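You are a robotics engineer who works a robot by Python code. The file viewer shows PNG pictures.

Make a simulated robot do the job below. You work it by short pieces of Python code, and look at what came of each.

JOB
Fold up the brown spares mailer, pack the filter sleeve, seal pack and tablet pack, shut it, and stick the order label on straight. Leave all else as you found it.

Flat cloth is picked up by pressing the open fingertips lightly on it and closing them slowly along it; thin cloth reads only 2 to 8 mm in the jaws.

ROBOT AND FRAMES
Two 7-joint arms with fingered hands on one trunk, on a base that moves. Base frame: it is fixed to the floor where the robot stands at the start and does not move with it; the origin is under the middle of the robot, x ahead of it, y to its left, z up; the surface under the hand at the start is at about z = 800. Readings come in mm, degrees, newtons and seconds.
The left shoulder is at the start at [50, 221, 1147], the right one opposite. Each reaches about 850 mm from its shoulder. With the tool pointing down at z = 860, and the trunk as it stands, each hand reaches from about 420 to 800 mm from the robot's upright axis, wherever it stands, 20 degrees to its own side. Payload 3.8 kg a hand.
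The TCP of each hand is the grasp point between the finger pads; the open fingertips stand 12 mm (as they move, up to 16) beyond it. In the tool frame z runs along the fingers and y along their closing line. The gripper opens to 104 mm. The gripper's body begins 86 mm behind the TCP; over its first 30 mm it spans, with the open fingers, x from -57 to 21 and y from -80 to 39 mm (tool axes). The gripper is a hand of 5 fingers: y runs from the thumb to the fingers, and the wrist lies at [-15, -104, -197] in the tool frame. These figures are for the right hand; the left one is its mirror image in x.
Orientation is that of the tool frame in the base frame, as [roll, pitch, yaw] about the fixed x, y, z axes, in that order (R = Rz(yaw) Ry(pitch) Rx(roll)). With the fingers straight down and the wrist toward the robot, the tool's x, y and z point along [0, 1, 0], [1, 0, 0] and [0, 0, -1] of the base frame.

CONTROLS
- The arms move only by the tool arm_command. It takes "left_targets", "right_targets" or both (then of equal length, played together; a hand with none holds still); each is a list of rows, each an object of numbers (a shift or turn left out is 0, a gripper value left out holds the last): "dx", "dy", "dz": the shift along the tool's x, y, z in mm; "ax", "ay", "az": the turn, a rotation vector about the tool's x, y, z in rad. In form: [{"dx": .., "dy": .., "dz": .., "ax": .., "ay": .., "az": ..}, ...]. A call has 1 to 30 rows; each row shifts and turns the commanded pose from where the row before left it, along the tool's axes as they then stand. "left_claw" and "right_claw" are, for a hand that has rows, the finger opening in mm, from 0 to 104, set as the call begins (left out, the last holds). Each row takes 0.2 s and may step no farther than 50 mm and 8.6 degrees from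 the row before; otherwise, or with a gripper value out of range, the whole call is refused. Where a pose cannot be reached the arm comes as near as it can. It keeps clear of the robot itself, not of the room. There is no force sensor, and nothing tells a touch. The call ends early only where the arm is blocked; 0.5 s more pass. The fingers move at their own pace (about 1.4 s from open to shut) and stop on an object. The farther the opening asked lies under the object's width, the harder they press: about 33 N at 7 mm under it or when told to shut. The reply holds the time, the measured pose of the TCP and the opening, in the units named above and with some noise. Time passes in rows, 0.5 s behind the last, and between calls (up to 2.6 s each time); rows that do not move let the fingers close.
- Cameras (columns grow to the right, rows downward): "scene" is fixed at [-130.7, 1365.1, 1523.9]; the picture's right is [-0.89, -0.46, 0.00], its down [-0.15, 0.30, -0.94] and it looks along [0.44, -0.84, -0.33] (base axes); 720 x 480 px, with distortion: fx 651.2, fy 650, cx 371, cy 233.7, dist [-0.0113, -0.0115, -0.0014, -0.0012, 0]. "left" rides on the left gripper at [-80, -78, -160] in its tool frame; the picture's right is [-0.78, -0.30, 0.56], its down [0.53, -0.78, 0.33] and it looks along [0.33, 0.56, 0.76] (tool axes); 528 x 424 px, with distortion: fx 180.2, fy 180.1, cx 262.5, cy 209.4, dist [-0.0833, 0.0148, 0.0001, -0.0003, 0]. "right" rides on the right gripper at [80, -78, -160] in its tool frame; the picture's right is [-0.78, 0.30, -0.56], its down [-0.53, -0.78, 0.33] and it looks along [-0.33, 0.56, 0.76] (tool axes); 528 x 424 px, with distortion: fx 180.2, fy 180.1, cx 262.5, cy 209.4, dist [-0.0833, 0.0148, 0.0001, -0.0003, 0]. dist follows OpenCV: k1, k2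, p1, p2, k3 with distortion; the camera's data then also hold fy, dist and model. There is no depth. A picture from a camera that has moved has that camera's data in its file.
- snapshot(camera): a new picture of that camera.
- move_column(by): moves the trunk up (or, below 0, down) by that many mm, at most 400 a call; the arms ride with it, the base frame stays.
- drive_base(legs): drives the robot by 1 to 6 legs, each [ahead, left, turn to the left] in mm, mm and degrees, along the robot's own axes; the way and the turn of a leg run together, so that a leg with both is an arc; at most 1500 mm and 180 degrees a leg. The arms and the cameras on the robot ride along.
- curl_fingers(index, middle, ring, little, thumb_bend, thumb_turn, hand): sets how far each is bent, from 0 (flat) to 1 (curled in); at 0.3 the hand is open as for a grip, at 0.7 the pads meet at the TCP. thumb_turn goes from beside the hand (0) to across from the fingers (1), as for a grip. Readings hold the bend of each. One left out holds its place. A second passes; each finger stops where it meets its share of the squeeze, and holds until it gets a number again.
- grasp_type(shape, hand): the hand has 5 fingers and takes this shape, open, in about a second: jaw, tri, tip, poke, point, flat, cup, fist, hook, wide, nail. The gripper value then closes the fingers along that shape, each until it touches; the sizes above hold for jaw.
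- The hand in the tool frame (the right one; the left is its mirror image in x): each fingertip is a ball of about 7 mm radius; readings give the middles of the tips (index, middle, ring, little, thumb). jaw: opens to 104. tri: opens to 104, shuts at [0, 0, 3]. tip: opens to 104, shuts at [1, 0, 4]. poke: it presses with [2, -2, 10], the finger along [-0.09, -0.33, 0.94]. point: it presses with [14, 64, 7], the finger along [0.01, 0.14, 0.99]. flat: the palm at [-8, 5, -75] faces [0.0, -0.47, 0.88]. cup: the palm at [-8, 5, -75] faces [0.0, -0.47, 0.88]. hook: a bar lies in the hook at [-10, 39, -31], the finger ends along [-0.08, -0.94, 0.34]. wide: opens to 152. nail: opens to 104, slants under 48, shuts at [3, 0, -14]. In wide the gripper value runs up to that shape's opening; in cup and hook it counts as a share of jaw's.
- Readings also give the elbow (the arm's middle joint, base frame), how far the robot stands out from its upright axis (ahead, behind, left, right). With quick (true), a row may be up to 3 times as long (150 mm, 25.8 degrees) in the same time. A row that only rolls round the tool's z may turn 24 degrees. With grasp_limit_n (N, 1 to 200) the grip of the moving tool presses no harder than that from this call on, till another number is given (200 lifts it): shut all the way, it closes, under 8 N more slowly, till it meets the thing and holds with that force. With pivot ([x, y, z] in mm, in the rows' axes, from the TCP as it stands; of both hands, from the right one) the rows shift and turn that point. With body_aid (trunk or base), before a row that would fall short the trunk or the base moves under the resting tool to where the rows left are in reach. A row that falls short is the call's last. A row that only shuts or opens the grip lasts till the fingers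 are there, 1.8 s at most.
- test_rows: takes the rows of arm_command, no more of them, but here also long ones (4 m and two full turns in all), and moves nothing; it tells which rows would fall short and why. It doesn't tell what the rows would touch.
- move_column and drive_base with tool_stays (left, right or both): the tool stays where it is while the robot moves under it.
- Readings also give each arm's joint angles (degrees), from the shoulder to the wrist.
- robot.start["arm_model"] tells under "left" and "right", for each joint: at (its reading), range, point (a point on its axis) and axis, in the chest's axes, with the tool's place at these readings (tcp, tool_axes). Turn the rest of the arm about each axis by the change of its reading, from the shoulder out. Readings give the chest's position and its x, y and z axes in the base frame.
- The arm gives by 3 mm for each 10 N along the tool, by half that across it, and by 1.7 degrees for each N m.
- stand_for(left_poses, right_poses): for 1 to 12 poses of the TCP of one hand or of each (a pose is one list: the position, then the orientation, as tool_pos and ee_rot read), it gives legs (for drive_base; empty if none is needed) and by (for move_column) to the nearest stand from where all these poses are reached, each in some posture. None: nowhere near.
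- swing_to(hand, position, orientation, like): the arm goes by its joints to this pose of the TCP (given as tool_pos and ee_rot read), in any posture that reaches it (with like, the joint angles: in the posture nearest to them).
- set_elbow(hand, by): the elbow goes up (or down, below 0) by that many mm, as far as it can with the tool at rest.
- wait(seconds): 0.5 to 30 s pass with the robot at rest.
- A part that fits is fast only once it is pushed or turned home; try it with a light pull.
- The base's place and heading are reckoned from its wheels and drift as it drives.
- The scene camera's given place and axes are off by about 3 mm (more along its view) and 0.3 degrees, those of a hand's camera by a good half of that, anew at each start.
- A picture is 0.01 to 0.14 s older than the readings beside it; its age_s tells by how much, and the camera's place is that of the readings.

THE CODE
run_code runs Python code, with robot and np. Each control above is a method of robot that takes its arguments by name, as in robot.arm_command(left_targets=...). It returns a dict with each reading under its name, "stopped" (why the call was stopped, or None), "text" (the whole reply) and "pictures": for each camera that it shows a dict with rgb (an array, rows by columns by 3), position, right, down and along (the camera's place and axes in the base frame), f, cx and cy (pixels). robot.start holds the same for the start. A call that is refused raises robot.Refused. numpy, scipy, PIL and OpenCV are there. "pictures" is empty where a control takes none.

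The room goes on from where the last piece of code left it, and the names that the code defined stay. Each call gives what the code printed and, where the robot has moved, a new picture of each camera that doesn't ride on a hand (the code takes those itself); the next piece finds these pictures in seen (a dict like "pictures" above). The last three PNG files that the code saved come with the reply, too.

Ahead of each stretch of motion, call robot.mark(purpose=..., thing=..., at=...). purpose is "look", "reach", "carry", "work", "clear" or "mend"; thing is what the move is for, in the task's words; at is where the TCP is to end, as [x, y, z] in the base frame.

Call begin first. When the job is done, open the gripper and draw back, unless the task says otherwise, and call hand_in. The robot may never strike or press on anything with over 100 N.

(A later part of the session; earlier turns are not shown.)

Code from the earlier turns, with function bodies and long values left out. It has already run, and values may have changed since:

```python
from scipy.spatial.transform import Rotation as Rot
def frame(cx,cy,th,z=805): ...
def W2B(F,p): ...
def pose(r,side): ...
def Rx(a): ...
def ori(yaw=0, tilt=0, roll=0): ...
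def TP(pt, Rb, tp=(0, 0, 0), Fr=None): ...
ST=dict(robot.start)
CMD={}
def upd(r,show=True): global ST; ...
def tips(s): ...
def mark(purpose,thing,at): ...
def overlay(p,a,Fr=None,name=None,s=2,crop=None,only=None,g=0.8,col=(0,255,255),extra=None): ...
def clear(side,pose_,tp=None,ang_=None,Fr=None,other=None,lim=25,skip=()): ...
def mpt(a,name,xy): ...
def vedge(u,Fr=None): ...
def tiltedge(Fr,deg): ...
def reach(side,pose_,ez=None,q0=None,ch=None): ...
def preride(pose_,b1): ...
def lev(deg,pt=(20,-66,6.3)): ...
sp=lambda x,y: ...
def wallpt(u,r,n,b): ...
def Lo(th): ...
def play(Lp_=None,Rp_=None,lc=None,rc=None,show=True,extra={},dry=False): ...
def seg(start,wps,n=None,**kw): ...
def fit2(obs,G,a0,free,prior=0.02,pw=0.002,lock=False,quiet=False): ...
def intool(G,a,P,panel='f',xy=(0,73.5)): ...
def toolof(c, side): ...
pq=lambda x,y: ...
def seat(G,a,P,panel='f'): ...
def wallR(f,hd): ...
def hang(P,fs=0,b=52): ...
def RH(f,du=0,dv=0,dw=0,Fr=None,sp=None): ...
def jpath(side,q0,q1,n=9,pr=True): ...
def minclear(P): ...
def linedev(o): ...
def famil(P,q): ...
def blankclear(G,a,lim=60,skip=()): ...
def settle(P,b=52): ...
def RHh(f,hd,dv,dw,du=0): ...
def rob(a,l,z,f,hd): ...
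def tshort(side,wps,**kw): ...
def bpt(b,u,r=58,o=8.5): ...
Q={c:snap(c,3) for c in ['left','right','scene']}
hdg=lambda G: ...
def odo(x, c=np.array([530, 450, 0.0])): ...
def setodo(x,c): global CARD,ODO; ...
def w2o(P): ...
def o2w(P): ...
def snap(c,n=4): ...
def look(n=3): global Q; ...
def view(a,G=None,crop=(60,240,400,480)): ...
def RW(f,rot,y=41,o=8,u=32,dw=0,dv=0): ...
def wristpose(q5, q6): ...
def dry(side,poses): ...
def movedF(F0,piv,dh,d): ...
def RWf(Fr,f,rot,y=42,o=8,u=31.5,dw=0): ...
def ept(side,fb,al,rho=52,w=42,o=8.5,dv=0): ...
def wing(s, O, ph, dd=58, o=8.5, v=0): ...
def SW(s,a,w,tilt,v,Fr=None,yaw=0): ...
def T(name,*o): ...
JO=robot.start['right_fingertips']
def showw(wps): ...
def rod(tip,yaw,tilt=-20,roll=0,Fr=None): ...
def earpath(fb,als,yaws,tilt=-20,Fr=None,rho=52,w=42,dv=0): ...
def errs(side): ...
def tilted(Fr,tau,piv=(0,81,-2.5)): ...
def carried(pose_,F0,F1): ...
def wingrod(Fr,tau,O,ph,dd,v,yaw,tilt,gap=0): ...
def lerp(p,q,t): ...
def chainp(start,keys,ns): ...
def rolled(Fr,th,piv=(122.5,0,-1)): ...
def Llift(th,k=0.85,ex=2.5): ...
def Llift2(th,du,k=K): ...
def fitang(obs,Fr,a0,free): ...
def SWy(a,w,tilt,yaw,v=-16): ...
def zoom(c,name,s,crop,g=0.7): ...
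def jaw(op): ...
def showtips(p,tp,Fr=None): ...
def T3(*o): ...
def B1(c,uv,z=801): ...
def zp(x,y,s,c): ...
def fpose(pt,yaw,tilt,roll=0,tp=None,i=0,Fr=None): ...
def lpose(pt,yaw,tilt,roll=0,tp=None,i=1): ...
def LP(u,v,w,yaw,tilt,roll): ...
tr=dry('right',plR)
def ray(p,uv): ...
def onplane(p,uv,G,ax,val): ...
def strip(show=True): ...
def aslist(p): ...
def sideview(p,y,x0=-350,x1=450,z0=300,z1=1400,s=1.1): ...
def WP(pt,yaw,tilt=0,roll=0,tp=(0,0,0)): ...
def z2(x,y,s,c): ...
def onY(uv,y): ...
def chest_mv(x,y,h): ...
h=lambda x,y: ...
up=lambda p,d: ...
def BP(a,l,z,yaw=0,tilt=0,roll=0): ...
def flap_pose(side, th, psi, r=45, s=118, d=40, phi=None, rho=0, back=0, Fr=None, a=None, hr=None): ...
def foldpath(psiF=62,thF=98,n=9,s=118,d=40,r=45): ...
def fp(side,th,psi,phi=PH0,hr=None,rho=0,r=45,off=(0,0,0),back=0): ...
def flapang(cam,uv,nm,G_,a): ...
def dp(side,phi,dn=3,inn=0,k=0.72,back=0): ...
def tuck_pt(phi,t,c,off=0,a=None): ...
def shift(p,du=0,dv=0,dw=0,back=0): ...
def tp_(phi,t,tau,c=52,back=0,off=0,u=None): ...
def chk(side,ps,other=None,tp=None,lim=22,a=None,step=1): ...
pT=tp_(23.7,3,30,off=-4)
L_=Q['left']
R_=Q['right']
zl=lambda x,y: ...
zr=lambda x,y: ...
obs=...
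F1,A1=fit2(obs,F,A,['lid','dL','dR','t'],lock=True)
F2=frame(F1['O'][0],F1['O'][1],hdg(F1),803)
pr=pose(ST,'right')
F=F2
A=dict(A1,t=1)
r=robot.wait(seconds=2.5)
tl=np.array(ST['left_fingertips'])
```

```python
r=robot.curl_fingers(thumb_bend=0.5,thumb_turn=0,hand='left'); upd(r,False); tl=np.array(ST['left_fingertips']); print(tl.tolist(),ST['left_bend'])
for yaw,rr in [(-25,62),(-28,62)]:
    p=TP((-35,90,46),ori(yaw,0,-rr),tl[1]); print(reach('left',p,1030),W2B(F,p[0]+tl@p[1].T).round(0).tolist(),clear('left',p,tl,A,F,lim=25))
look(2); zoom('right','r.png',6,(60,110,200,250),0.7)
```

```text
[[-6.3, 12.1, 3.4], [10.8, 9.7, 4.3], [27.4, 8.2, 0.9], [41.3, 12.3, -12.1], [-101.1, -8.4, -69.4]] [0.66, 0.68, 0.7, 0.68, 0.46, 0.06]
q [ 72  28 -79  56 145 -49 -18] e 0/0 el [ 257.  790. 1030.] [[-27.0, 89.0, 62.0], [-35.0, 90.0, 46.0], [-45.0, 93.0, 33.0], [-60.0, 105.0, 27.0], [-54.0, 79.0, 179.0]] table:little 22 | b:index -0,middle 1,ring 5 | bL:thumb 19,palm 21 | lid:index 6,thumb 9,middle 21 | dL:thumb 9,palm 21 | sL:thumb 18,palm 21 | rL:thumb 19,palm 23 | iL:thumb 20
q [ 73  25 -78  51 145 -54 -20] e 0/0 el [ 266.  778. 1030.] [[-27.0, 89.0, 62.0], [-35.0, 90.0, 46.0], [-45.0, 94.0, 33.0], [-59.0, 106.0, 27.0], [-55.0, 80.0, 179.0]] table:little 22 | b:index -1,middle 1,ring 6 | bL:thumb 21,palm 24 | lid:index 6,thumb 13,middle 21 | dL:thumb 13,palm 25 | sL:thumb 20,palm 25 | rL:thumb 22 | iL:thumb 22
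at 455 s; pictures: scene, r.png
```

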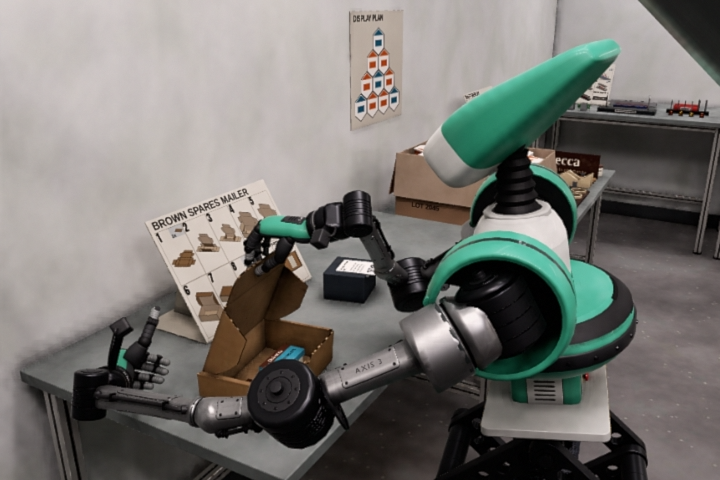

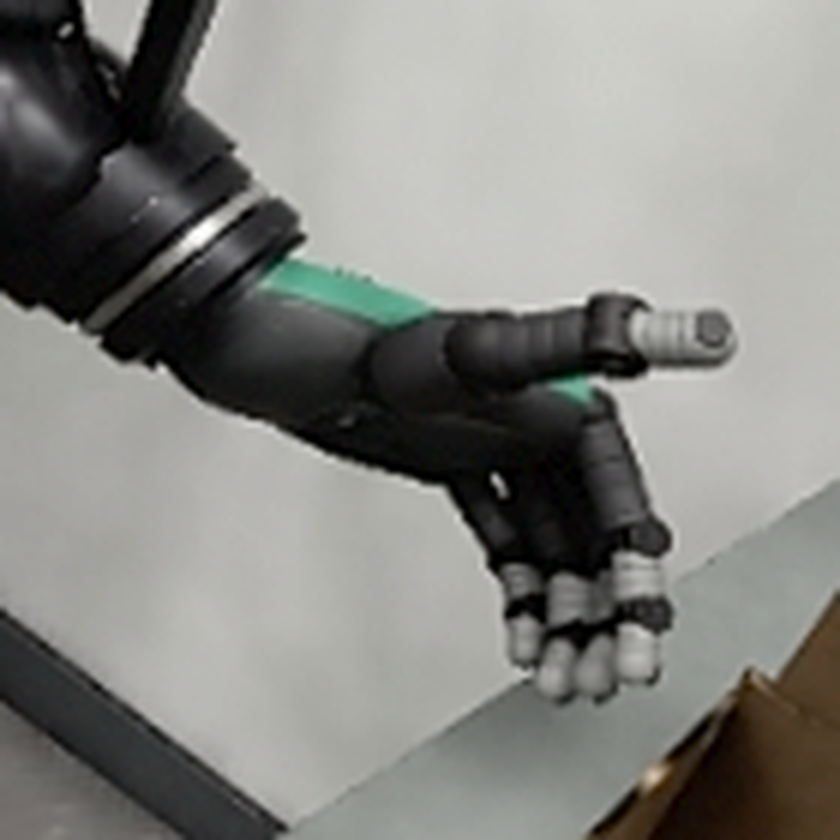

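```python
RbL=ori(-26,0,-62)
BLK=TP((-33,89.5,46),RbL,tl[1])
sL_=seg(CMD['left'],[TP((-45,108,52),RbL,tl[1]),BLK],n=5)
print(dry('left',sL_)); chk('left',sL_,None,tl,lim=15)
mark('reach','back wall of the mailer',BLK[0].round().tolist())
play(sL_)
print(tips('left').round(1))
TPT=np.array([0,1,2.3]); cT=50.7
T0=(W2B(F,CMD['right'][0]+CMD['right'][1]@TPT),F['R'].T@CMD['right'][1])
def tq(phi,t,tau,c=None,ex=(0,0,0)): return TP(T0[0]+tuck_pt(phi,t,c or cT)-tuck_pt(24,1,cT)+ex,Rx(tau-30)@T0[1],TPT)
a1=[tq(*k) for k in [(24.5,3,37),(25,9,45),(25.5,17,53),(26,26,61),(27,35,69),(28,44,76),(29,52,80)]]
a2=[tq(*k) for k in [(33,54,81),(38,56,82),(43,58,82)]]
print(dry('right',a1+a2)); chk('right',a1+a2,None,None,lim=5,step=3)
```

```text
every row is in reach
1 [-145.  118.   92.] [ 68  26 -50  41 122 -68 -15] 0 el 1023 
2 [-111.  111.   82.] [ 66  24 -51  44 122 -65 -14] 0 el 1014 
3 [-77. 105.  72.] [ 65  22 -53  45 121 -63 -13] 0 el 1007 
4 [-46.  95.  62.] [ 64  20 -54  48 120 -61 -12] 0 el 999 b:index 13 | lid:index 14
5 [-36.  80.  58.] [ 61  23 -54  55 119 -58 -10] 0 el 990 b:index -1,middle 1,ring 5 | lid:index 6,thumb 9 | dL:thumb 9
left box [-36.   82.3  57.2] err [ 0.1  2.1 -0.4] aerr [-0.   0.  -0.4] w 107.2 elbow [250.1, 766.4, 990.4] q [ 61.  23. -55.  54. 120. -58. -10.]
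right box [-36.2  -2.4 260.4] err [ 2.5 -0.4 -1.7] aerr [0.1 0.  0.6] w 4.1 elbow [373.0, 223.8, 951.3] q [  54.    9.  -48.  125.  -10. -104.   45.]
[[-24.9  91.5  60.4]
 [-32.8  91.5  45.6]
 [-43.2  95.   32.6]
 [-57.5 106.6  26.4]
 [-52.8  84.2 179.4]]
every row is in reach
1 [-39.  -5. 260.] [  53   12  -52  127  -17 -100   48] 0 el 948 t:little -3,index -2,middle -2
4 [-39. -26. 244.] [ 48  23 -70 130 -47 -87  64] 0 el 934 
7 [-39. -43. 216.] [ 46  28 -83 122 -75 -85  80] 0 el 931 
10 [-39. -73. 177.] [ 43  27 -88 119 -84 -89  85] 0 el 919
at 458 s; pictures: scene
```

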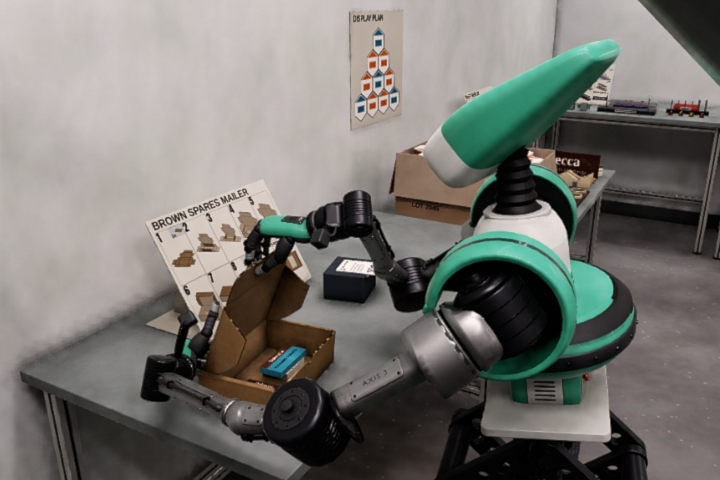

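```python
look(3); L_=Q['left'];R_=Q['right']; print(ST['right_fingertips'])
overlay(L_,A,F,'l.png',2,g=0.7); overlay(R_,A,F,'r.png',3,(40,150,360,424),g=0.7)
```

```text
[[4.9, 8.5, 2.9], [-11.0, 7.4, 3.0], [-27.2, 7.1, -0.2], [-42.2, 7.9, -12.9], [0.1, -5.5, 1.3]]
at 458 s; pictures: l.png, r.png
```

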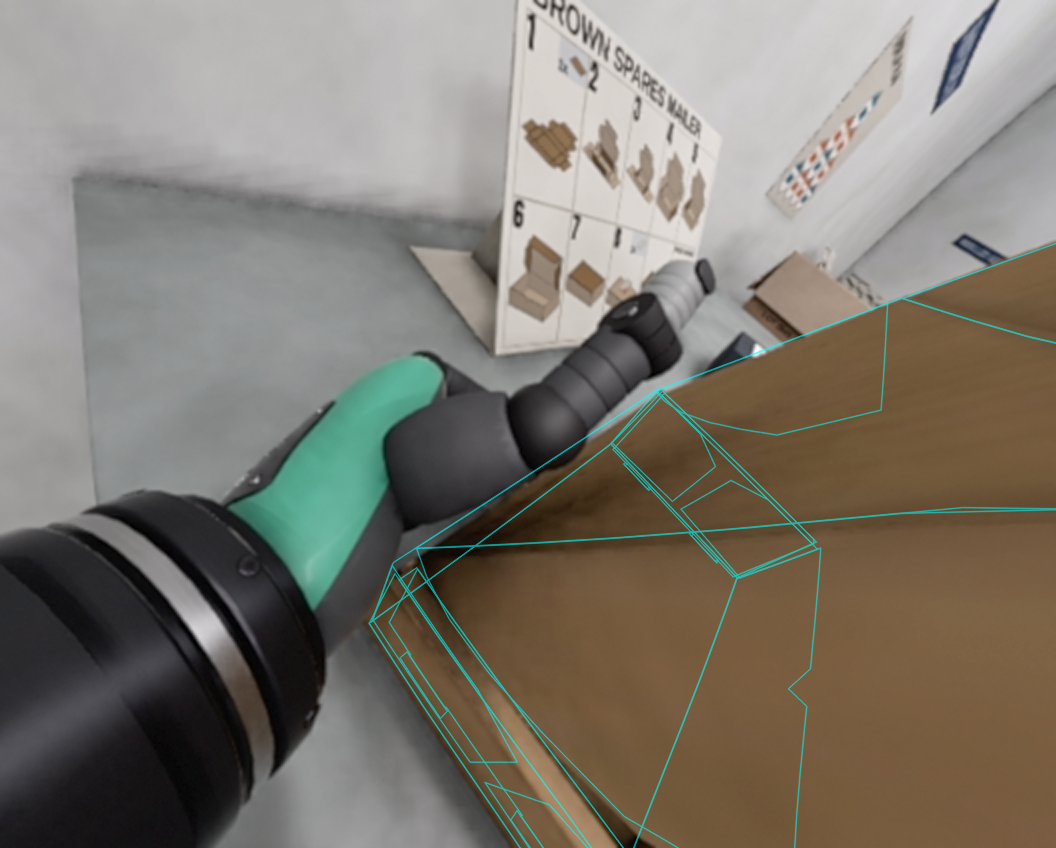

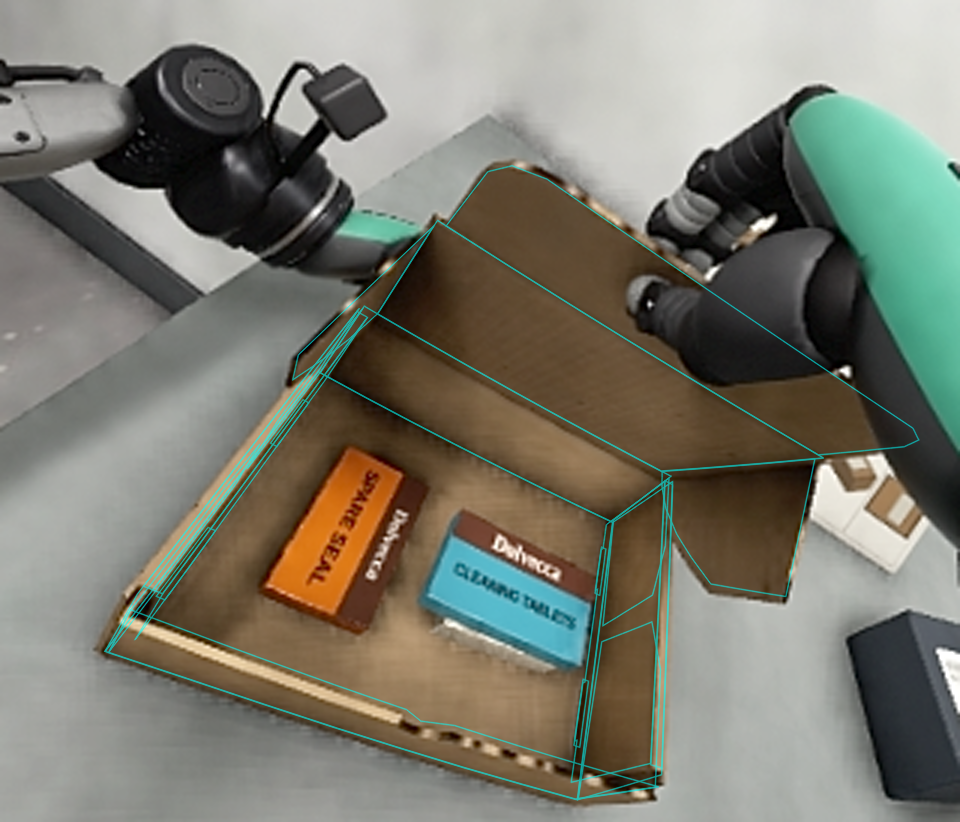

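```python
mark('work','tuck flap of the lid',a2[-1][0].round().tolist())
play(None,a1)
print(ST['right_fingertips'],ST['left_fingertips'])
A2=dict(A,lid=29+90-A['b'],t=52,dL=82,dR=82)
look(3); L_=Q['left'];R_=Q['right']
overlay(L_,A2,F,'l.png',2,g=0.7); overlay(R_,A2,F,'r.png',2,g=0.6); zoom('scene','s.png',6,(170,240,350,420),0.6)
```

```text
left box [-34.5  80.2  57.1] err [ 1.6  0.  -0.5] aerr [-0.   0.1 -0.2] w 107.2 elbow [251.4, 764.5, 990.3] q [ 61.  22. -55.  54. 120. -58. -11.]
right box [-36.5 -43.2 218.1] err [ 2.1 -0.3  2. ] aerr [ 0.4 -0.1  0.1] w 3.7 elbow [339.8, 127.7, 930.0] q [ 45.  28. -82. 122. -76. -84.  80.]
[[5.7, 10.1, 3.1], [-11.0, 8.4, 2.8], [-28.3, 8.7, 0.5], [-42.2, 7.9, -12.9], [-0.4, -3.8, 2.1]] [[-5.6, 13.2, 3.7], [10.8, 9.7, 4.3], [27.4, 8.2, 0.9], [41.3, 12.3, -12.1], [-100.4, -5.8, -71.4]]
at 459 s; pictures: scene, l.png, r.png, s.png
```

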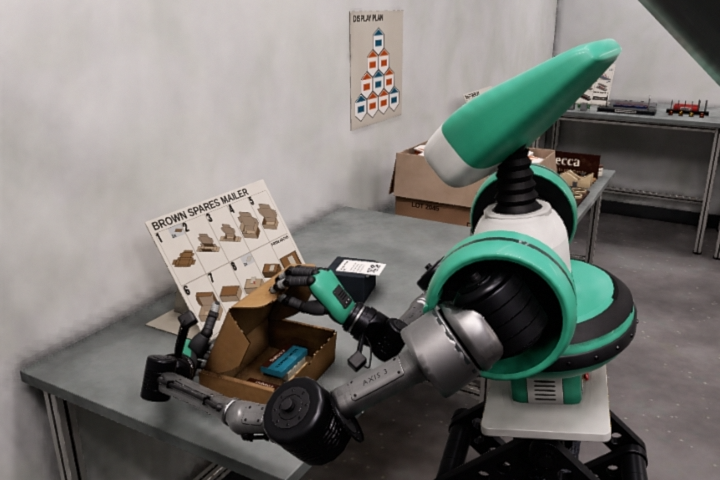

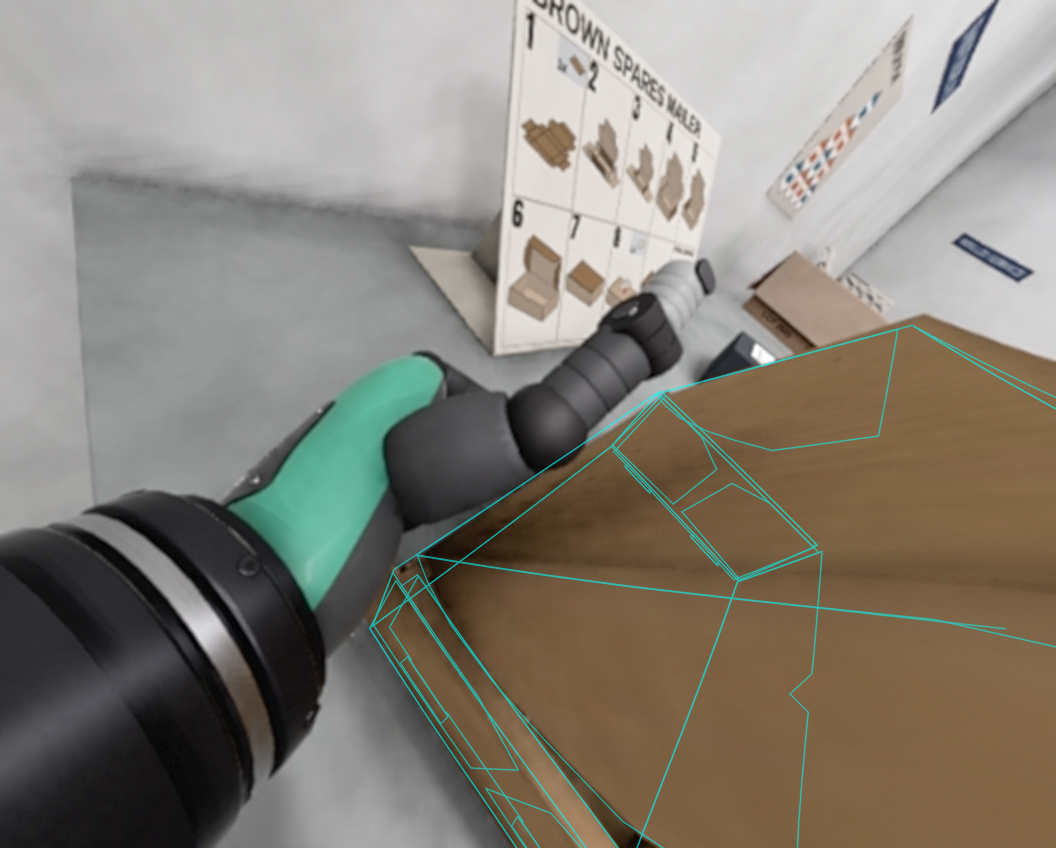

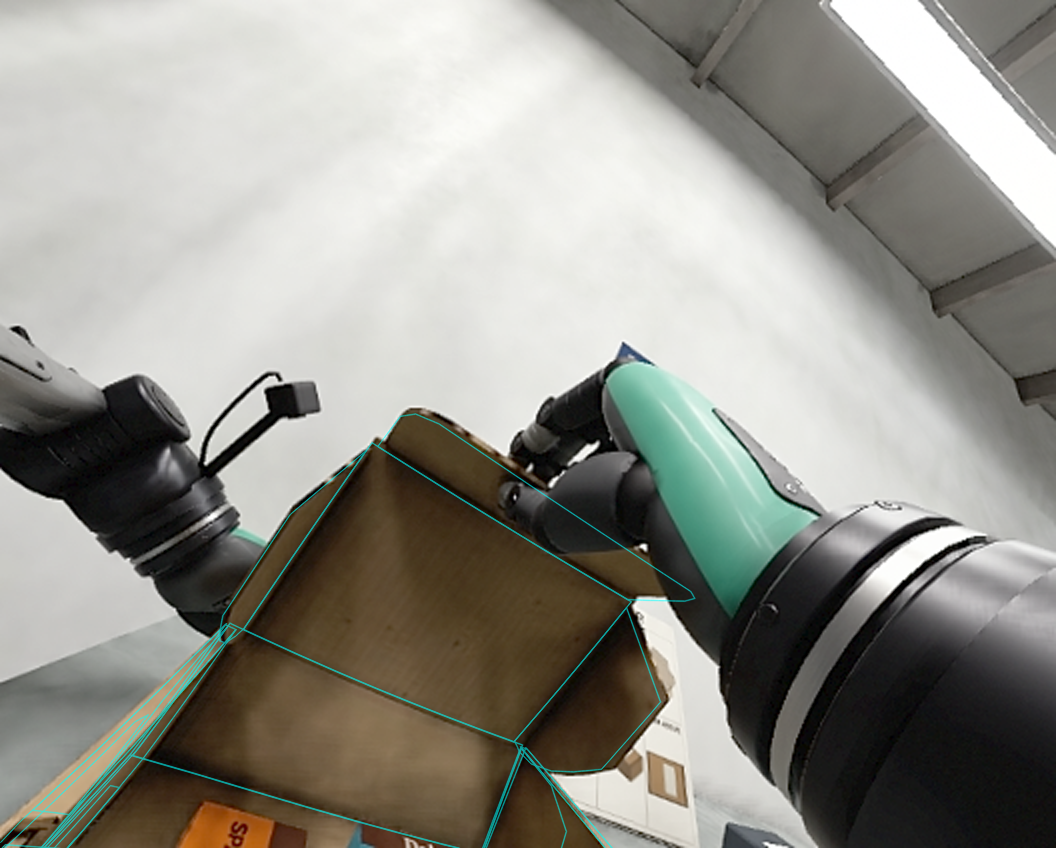

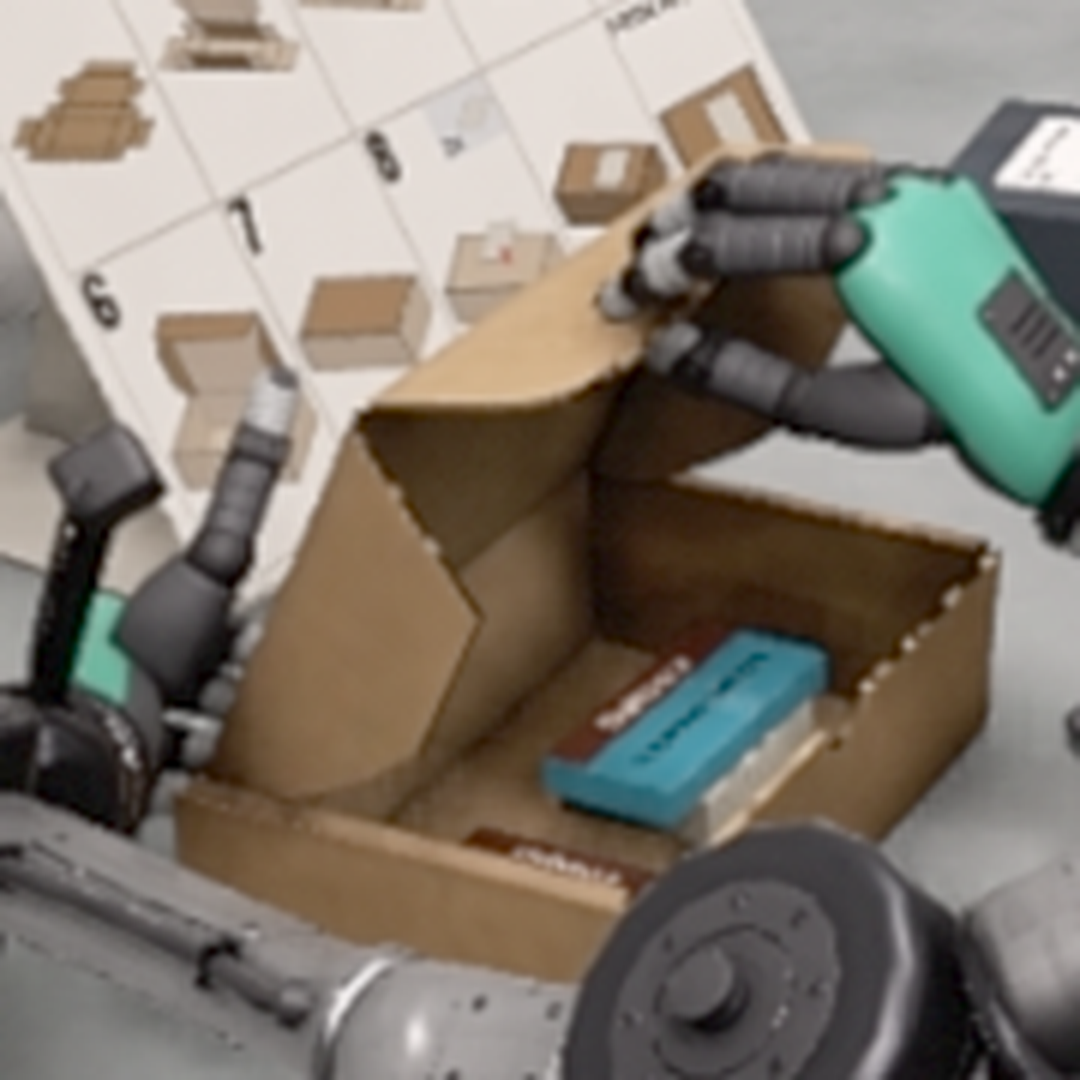

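```python
play(None,[tq(32,53,81),tq(35,54,82),tq(38,55,82)])
print(ST['right_fingertips'],ST['left_fingertips'])
A2=dict(A,lid=38+90-A['b'],t=55,dL=85,dR=85)
look(3); L_=Q['left'];R_=Q['right']
overlay(L_,A2,F,'l.png',2,g=0.7); overlay(R_,A2,F,'r.png',3,(0,180,380,424),g=0.5); zoom('scene','s.png',6,(170,240,350,420),0.6)
```

```text
left box [-34.9  80.   57.4] err [ 1.3 -0.2 -0.2] aerr [-0.   0.1 -0.2] w 107.2 elbow [251.4, 764.5, 990.3] q [ 61.  22. -55.  54. 120. -58. -11.]
right box [-37.8 -66.3 197.5] err [ 0.8 -2.9  5.2] aerr [ 1.   0.1 -0.1] w 4.1 elbow [328.0, 124.7, 922.2] q [ 42.  27. -86. 120. -83. -86.  83.]
[[5.3, 9.4, 2.5], [-10.8, 8.9, 3.5], [-28.3, 8.7, 0.5], [-42.2, 7.9, -12.9], [0.1, -4.7, 1.6]] [[-5.6, 13.2, 3.7], [10.8, 9.7, 4.3], [27.4, 8.2, 0.9], [41.3, 12.3, -12.1], [-100.4, -5.8, -71.4]]
at 461 s; pictures: scene, l.png, r.png, s.png
```

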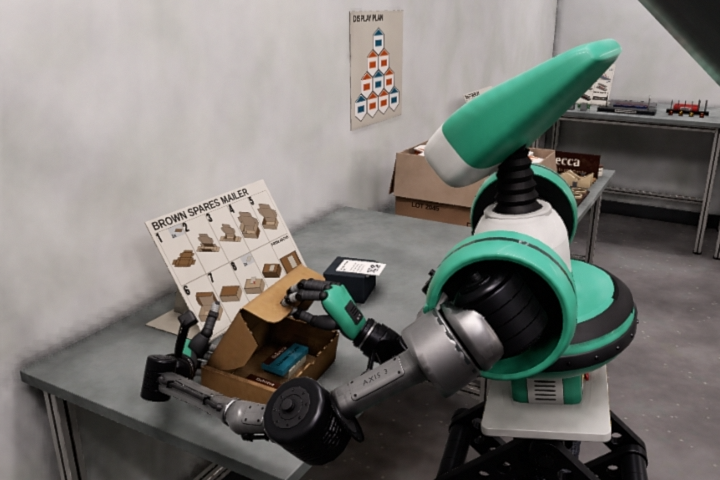

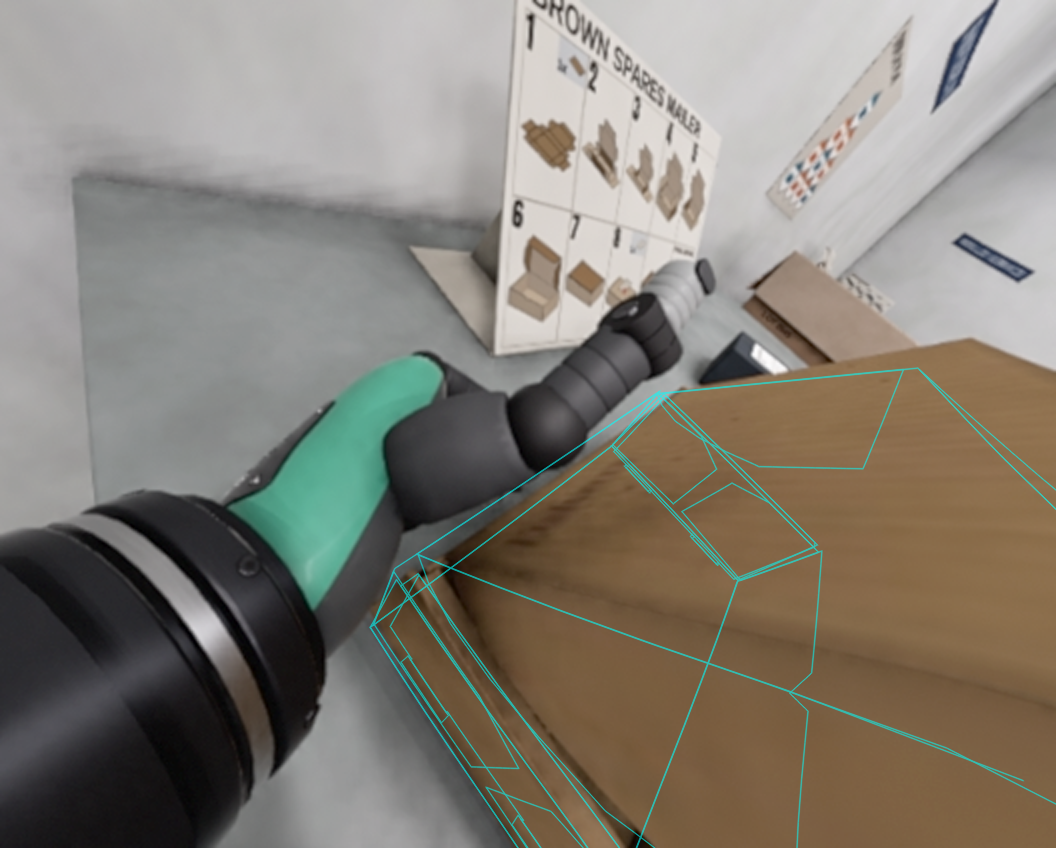

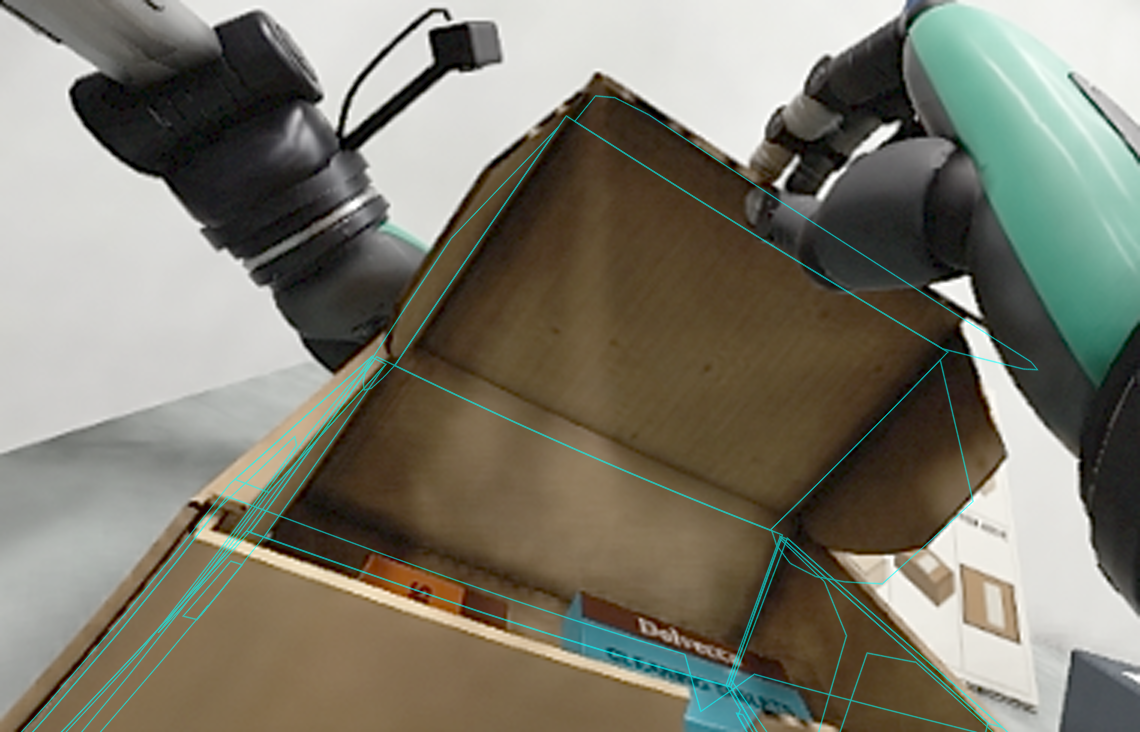

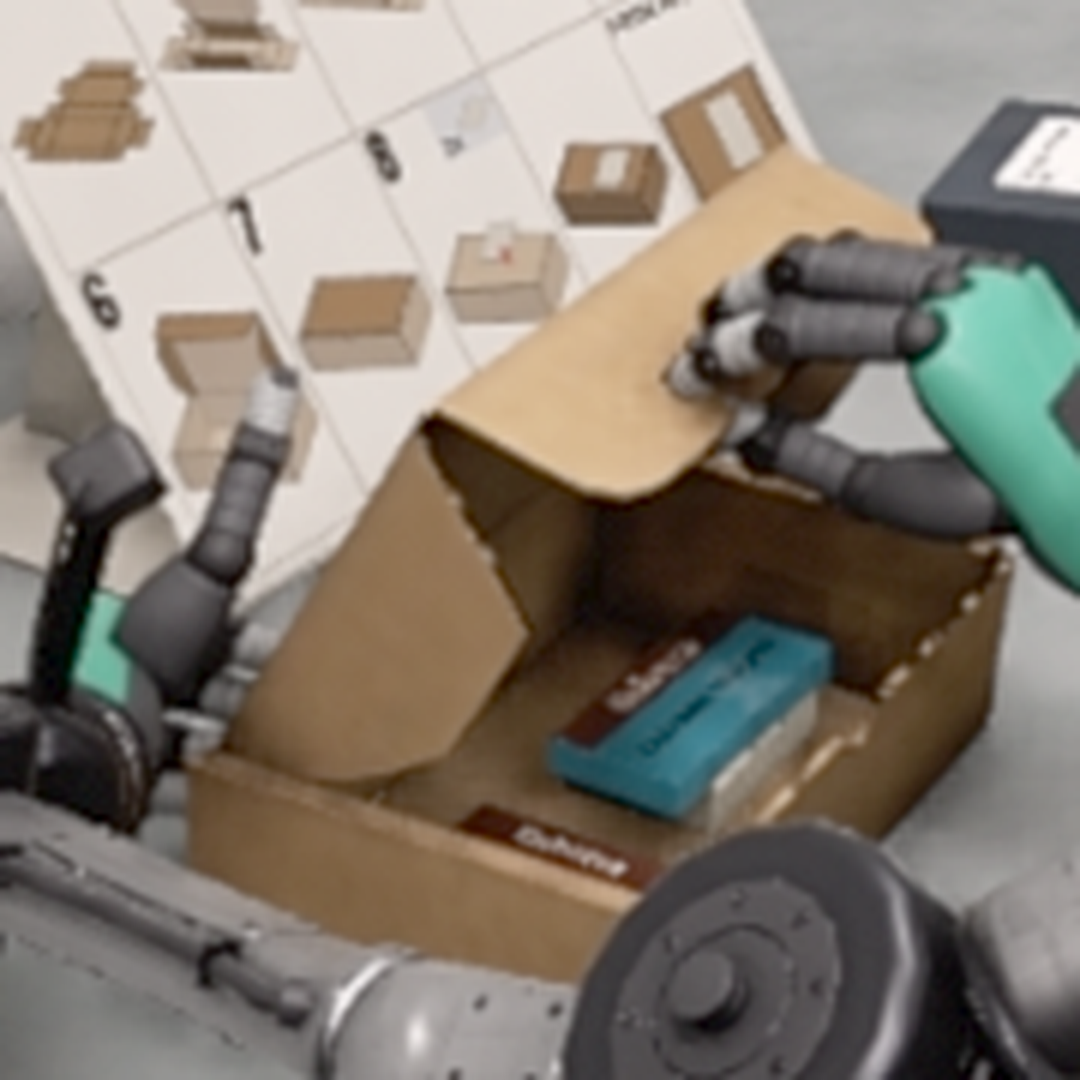

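```python
zoom('left','l.png',5,(180,260,350,424),0.55); zoom('right','r.png',9,(245,310,345,400),0.45); zoom('right','c.png',9,(100,250,190,340),0.45)
```

```text
at 461 s; pictures: l.png, r.png, c.png
```

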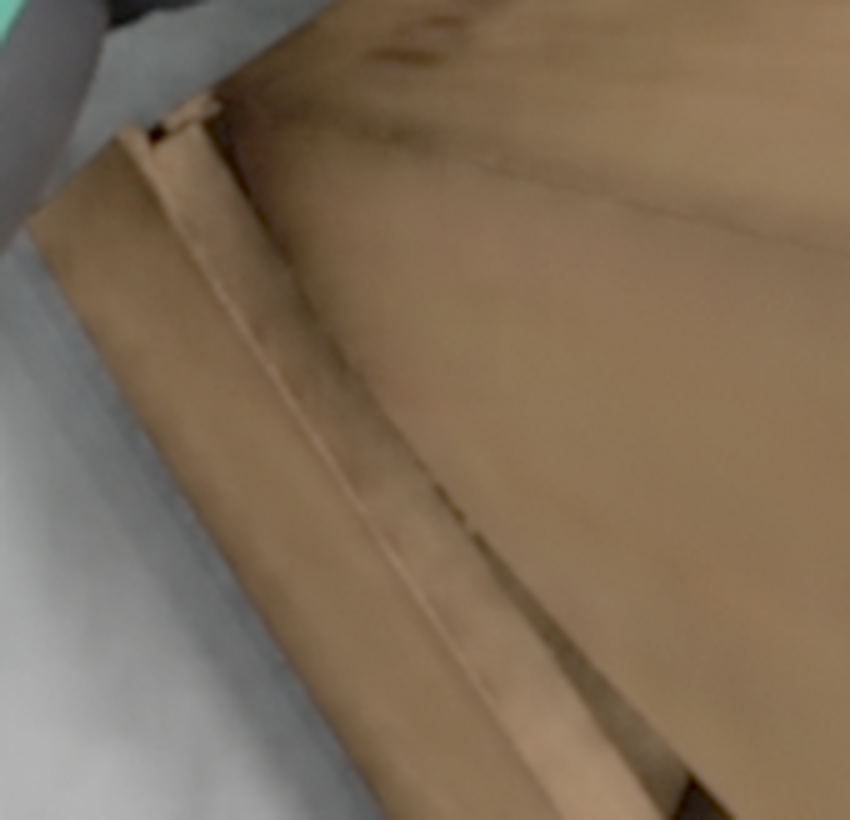

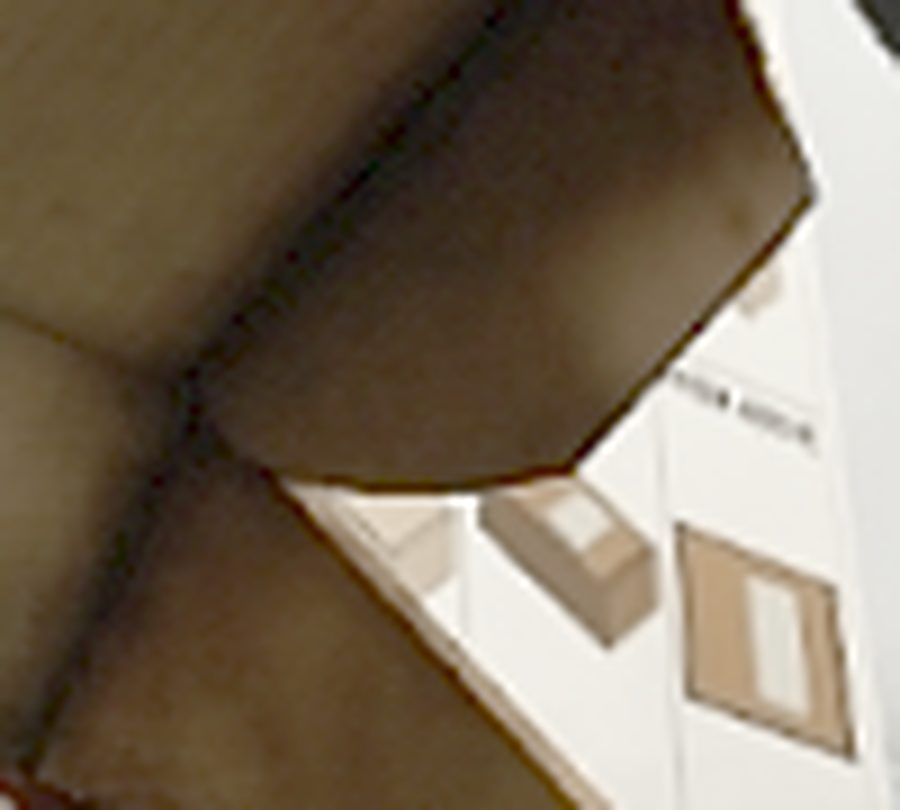

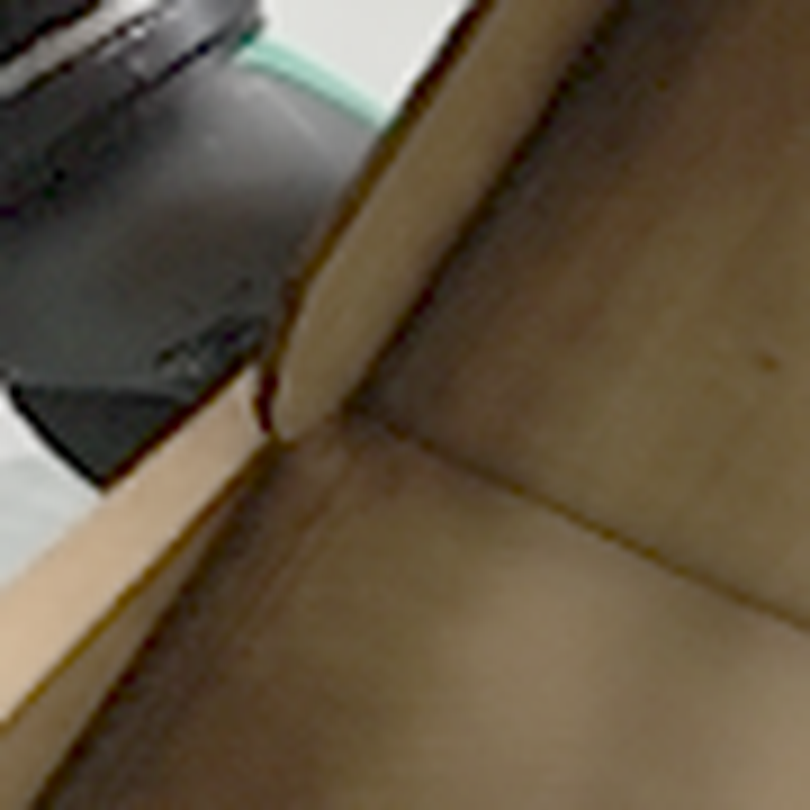

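```python
zr=lambda x,y:z2(x,y,3,(0,180))
obs=[(L_,z2(125,130,5,(180,260)),'b',(-121.5,73.5)),(L_,z2(28,222,5,(180,260)),'base',(-123,80,-1.5)),(L_,h(970,339),'lid',(111,152)),
(R_,zr(598,73),'lid',(-111,152)),(R_,zr(197,530),'f',(-120,73.5)),(R_,zr(1005,455),'dR',(126,63)),(R_,zr(925,550),'dR',(66,63)),(R_,zr(487,170),'dL',(126,63)),(R_,zr(415,348),'lid',(-111,0)),(R_,zr(797,512),'lid',(111,0)),(R_,zr(690,693),'f',(-11,73.5)),(R_,zr(960,318),'lid',(111,152))]
Ft,At=fit2(obs,F,dict(A,lid=29,t=80),['lid','dL','dR']); print(W2B(F,Ft['O']).round(1),np.degrees(Rot.from_matrix(F['R'].T@Ft['R']).as_rotvec()).round(1))
pr=pose(ST,'right'); pw=W2B(Ft,pr[0]+pr[1]@[0,2,2.3]); E=mpt(At,'lid',(0,152)); dE=pw-E; print('c',np.hypot(dE[1],dE[2]).round(1),'alpha',np.degrees(np.arctan2(-dE[1],dE[2])).round(1),'phi',At['b']+At['lid']-90)
At['t']=float(np.degrees(np.arctan2(-dE[1],dE[2]))-(At['b']+At['lid']-90))
overlay(R_,At,Ft,'r.png',3,(0,180,380,424),g=0.5); overlay(L_,At,Ft,'l.png',2,g=0.7)
```

```text
O [546.4 483.2 808.9] rot [ 0.7 -6.  -0.8] {'lid': 30.8, 'dL': 81.6, 'dR': 77.3} res [ 3.2 -0.9  0.7  3.  -3.6  1.3 -1.1  2.3 -0.4  0.4  1.1 -0.5 -0.5 -1.4  0.2 -0.2  0.7 -2.  -1.6 -0.2 -0.7 -1.2  0.7 -1. ]
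[ 1.5 -0.3  5.9] [ 6.  -0.3 -0.8]
c 54.3 alpha 98.9 phi 28.124555833122827
at 461 s; pictures: r.png, l.png
```

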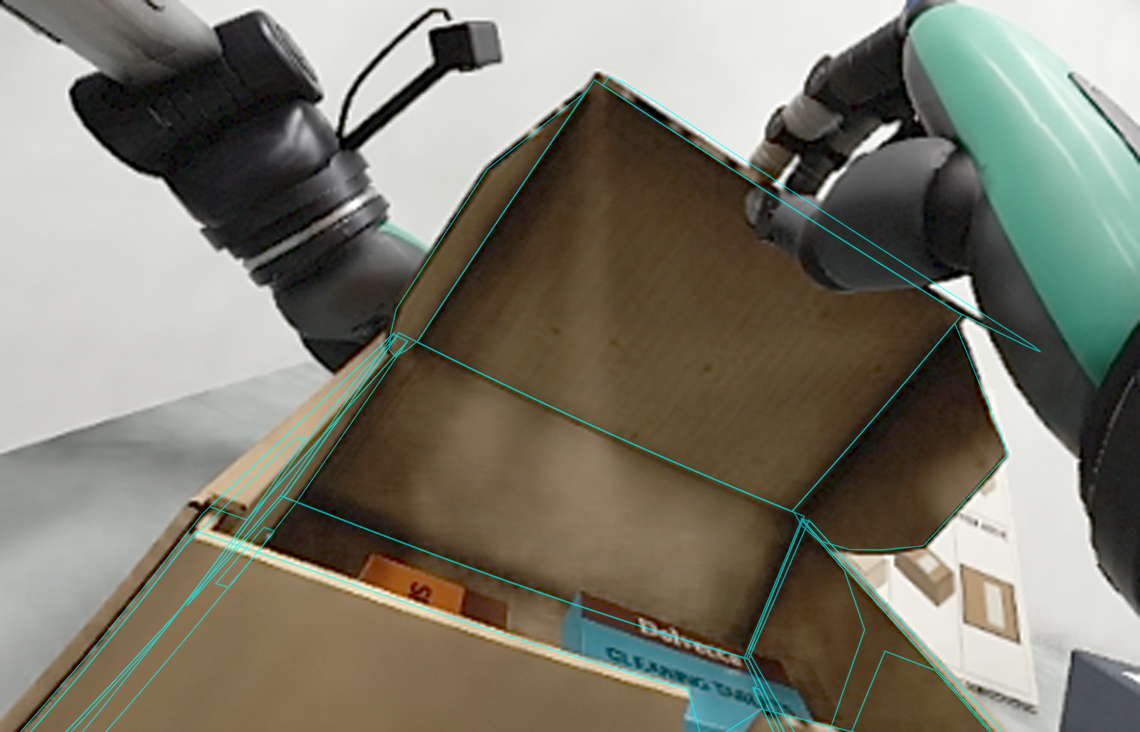

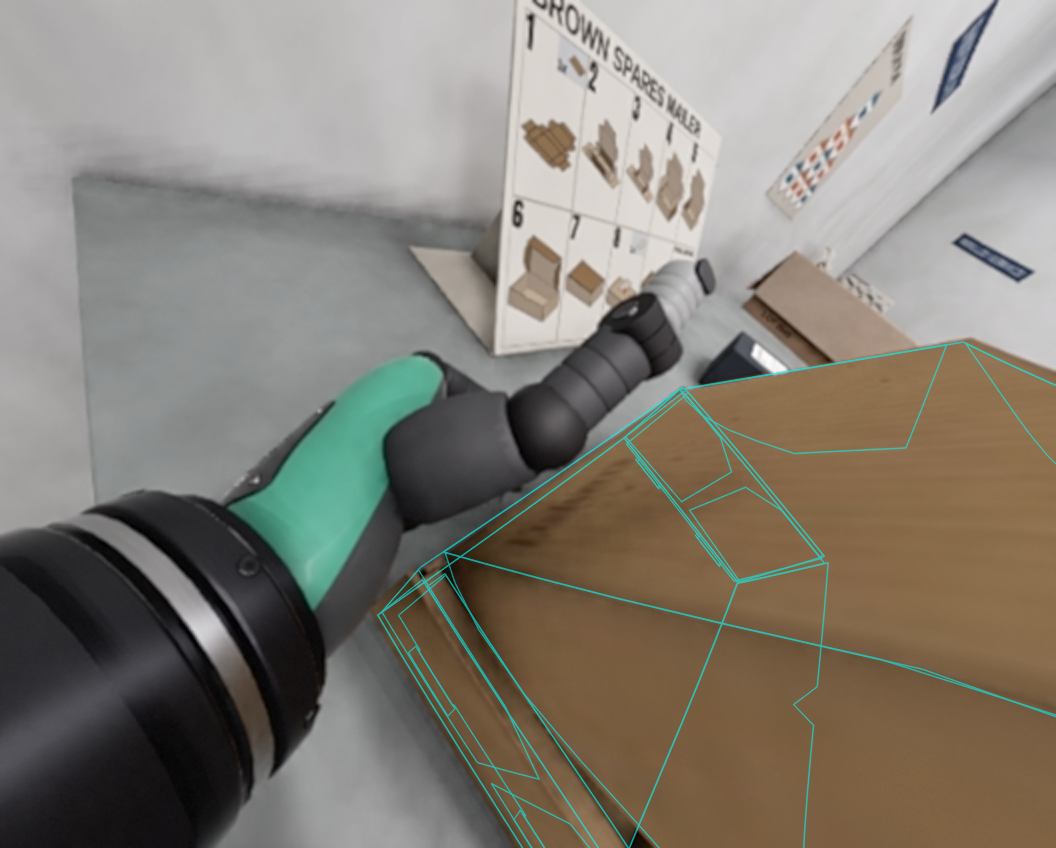

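```python
tl=np.array(ST['left_fingertips']); H0=mpt(A,'b',(0,73.5))
def lidpt(u,s,n,phi): return H0+Rx(phi)@np.array([u,n,s])
JO=32; tr=np.array(jaw(JO)); print(tr.round(1))
def cornerR(phi,out=0,s=113,hr=None,dn=0,lift=0,yaw=30):
    # thumb tip on the right flap at d=27
    Rb=Rx(phi if hr is None else hr)@ori(yaw,0,90)
    return TP(lidpt(118+out,s,-30+lift,phi)-[0,0,dn],Rb,tr[4])
def pushL(phi,out=0,s=112,d=33,hr=12,dn=0):
    Rb=Rx(hr)@ori(-5,0,-82)
    return TP(lidpt(-(117.5+out),s,-d,phi)-[0,0,dn],Rb,tl[0])
for ph,dR_ in [(24,92),(45,90),(64,90)]:
    a=dict(A,lid=ph+90-A['b'],t=38,dL=92,dR=dR_)
    p=cornerR(ph); X=(W2B(F,p[0]+tr@p[1].T)-H0)@Rx(ph); print(ph,'R (u,n,s)',X.round(0).tolist(),reach('right',p,1000),'\n    ',clear('right',p,tr,a,F,lim=14))
    if ph<50:
        p=pushL(ph,hr=12+(ph-24)*0.6); X=(W2B(F,p[0]+tl@p[1].T)-H0)@Rx(ph); print(ph,'L',X.round(0).tolist(),reach('left',p,1000),'\n    ',clear('left',p,tl,a,F,lim=14))
```

```text
Traceback (most recent call last):
  File "code349", line 3, in <module>
    JO=32; tr=np.array(jaw(JO)); print(tr.round(1))
                       ~~~^^^^
  File "code223", line 5, in jaw
    return np.array([[np.interp(op,xs,[np.array(J)[i][k] for J in Js]) for k in range(3)] for i in range(5)])
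                                       ~~~~~~~~~~~^^^
IndexError: too many indices for array: array is 0-dimensional, but 1 were indexed
at 461 s; pictures: none, as the robot has not moved
```

```python
_JT={0:[[6,7,4],[-11,7,4],[-27,8,0],[-42,10,-12],[0,-8,3]],26:[[6.3,20.4,4.2],[-11.3,20.2,4.4],[-27.5,20,-0.2],[-42.4,21.7,-12.1],[0,-20.9,3.2]],50:[[6.3,32.3,3.8],[-10.9,32.5,3.9],[-27.7,32.5,0],[-43,33.1,-13],[0,-33.3,2.9]],73:[[6.3,43.5,4.1],[-11.6,43.3,4],[-27.7,43.5,0.3],[-43,44.5,-13.2],[0,-44,3]],104:[[6,59,3],[-11,59,4],[-28,60,0],[-43,57,-19],[0,-60,2]]}
def jaw(op):
    xs=sorted(_JT); T=np.array([_JT[x] for x in xs],float)
    return np.array([[np.interp(op,xs,T[:,i,k]) for k in range(3)] for i in range(5)])
tr=jaw(32)
def cornerR(phi,out=0,s=113,hr=None,dn=0,lift=0,yaw=30):
    Rb=Rx(phi if hr is None else hr)@ori(yaw,0,90)
    return TP(lidpt(118+out,s,-30+lift,phi)-[0,0,dn],Rb,tr[4])
def pushL(phi,out=0,s=112,d=33,hr=12,dn=0):
    Rb=Rx(hr)@ori(-5,0,-82)
    return TP(lidpt(-(117.5+out),s,-d,phi)-[0,0,dn],Rb,tl[0])
for ph,dR_ in [(24,92),(45,90),(64,90)]:
    a=dict(A,lid=ph+90-A['b'],t=38,dL=92,dR=dR_)
    p=cornerR(ph); X=(W2B(F,p[0]+tr@p[1].T)-H0)@Rx(ph); print(ph,'R (u,n,s)',X.round(0).tolist(),reach('right',p,1000),'\n    ',clear('right',p,tr,a,F,lim=14))
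    if ph<50:
        p=pushL(ph,hr=12+(ph-24)*0.6); X=(W2B(F,p[0]+tl@p[1].T)-H0)@Rx(ph); print(ph,'L',X.round(0).tolist(),reach('left',p,1000),'\n    ',clear('left',p,tl,a,F,lim=14))
```

```text
24 R (u,n,s) [[93.0, 11.0, 119.0], [93.0, 10.0, 102.0], [97.0, 12.0, 85.0], [107.0, 20.0, 70.0], [118.0, -30.0, 113.0]] q [ 48  49 -44  77 -25  63 151] e 0/0 el [ 344.   25. 1000.] 
     lid:middle 2,index 3,ring 4 | dR:thumb -0,ring 11,little 12
24 L [[-118.0, -33.0, 112.0], [-119.0, -40.0, 97.0], [-125.0, -44.0, 81.0], [-140.0, -41.0, 69.0], [-180.0, -25.0, 217.0]] q [ 36  57 -45 101 160 -30 -27] e 0/0 el [  87.  873. 1000.] 
     dL:index -0,middle 2,ring 8
45 R (u,n,s) [[93.0, 11.0, 119.0], [93.0, 10.0, 102.0], [97.0, 12.0, 85.0], [107.0, 20.0, 70.0], [118.0, -30.0, 113.0]] q [ 43  54 -45  83 -20  62 125] e 0/0 el [ 325.    5. 1000.] 
     lid:middle 2,index 3,ring 4 | dR:thumb -2,ring 11,little 12
45 L [[-118.0, -33.0, 112.0], [-119.0, -42.0, 98.0], [-125.0, -48.0, 83.0], [-140.0, -47.0, 70.0], [-180.0, -9.0, 215.0]] q [ 24  52 -36  98 164 -37 -49] e 0/0 el [ 65. 851. 964.] 
     dL:index -0,middle 2,ring 8
64 R (u,n,s) [[93.0, 11.0, 119.0], [93.0, 10.0, 102.0], [97.0, 12.0, 85.0], [107.0, 20.0, 70.0], [118.0, -30.0, 113.0]] q [ 40  56 -47  85 -15  64 100] e 0/0 el [ 316.   -3. 1000.] 
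     lid:middle 2,index 3,ring 4 | dR:thumb -1,ring 11,little 12 | sR:thumb 13 | rR:thumb 13
at 461 s; pictures: none, as the robot has not moved
```

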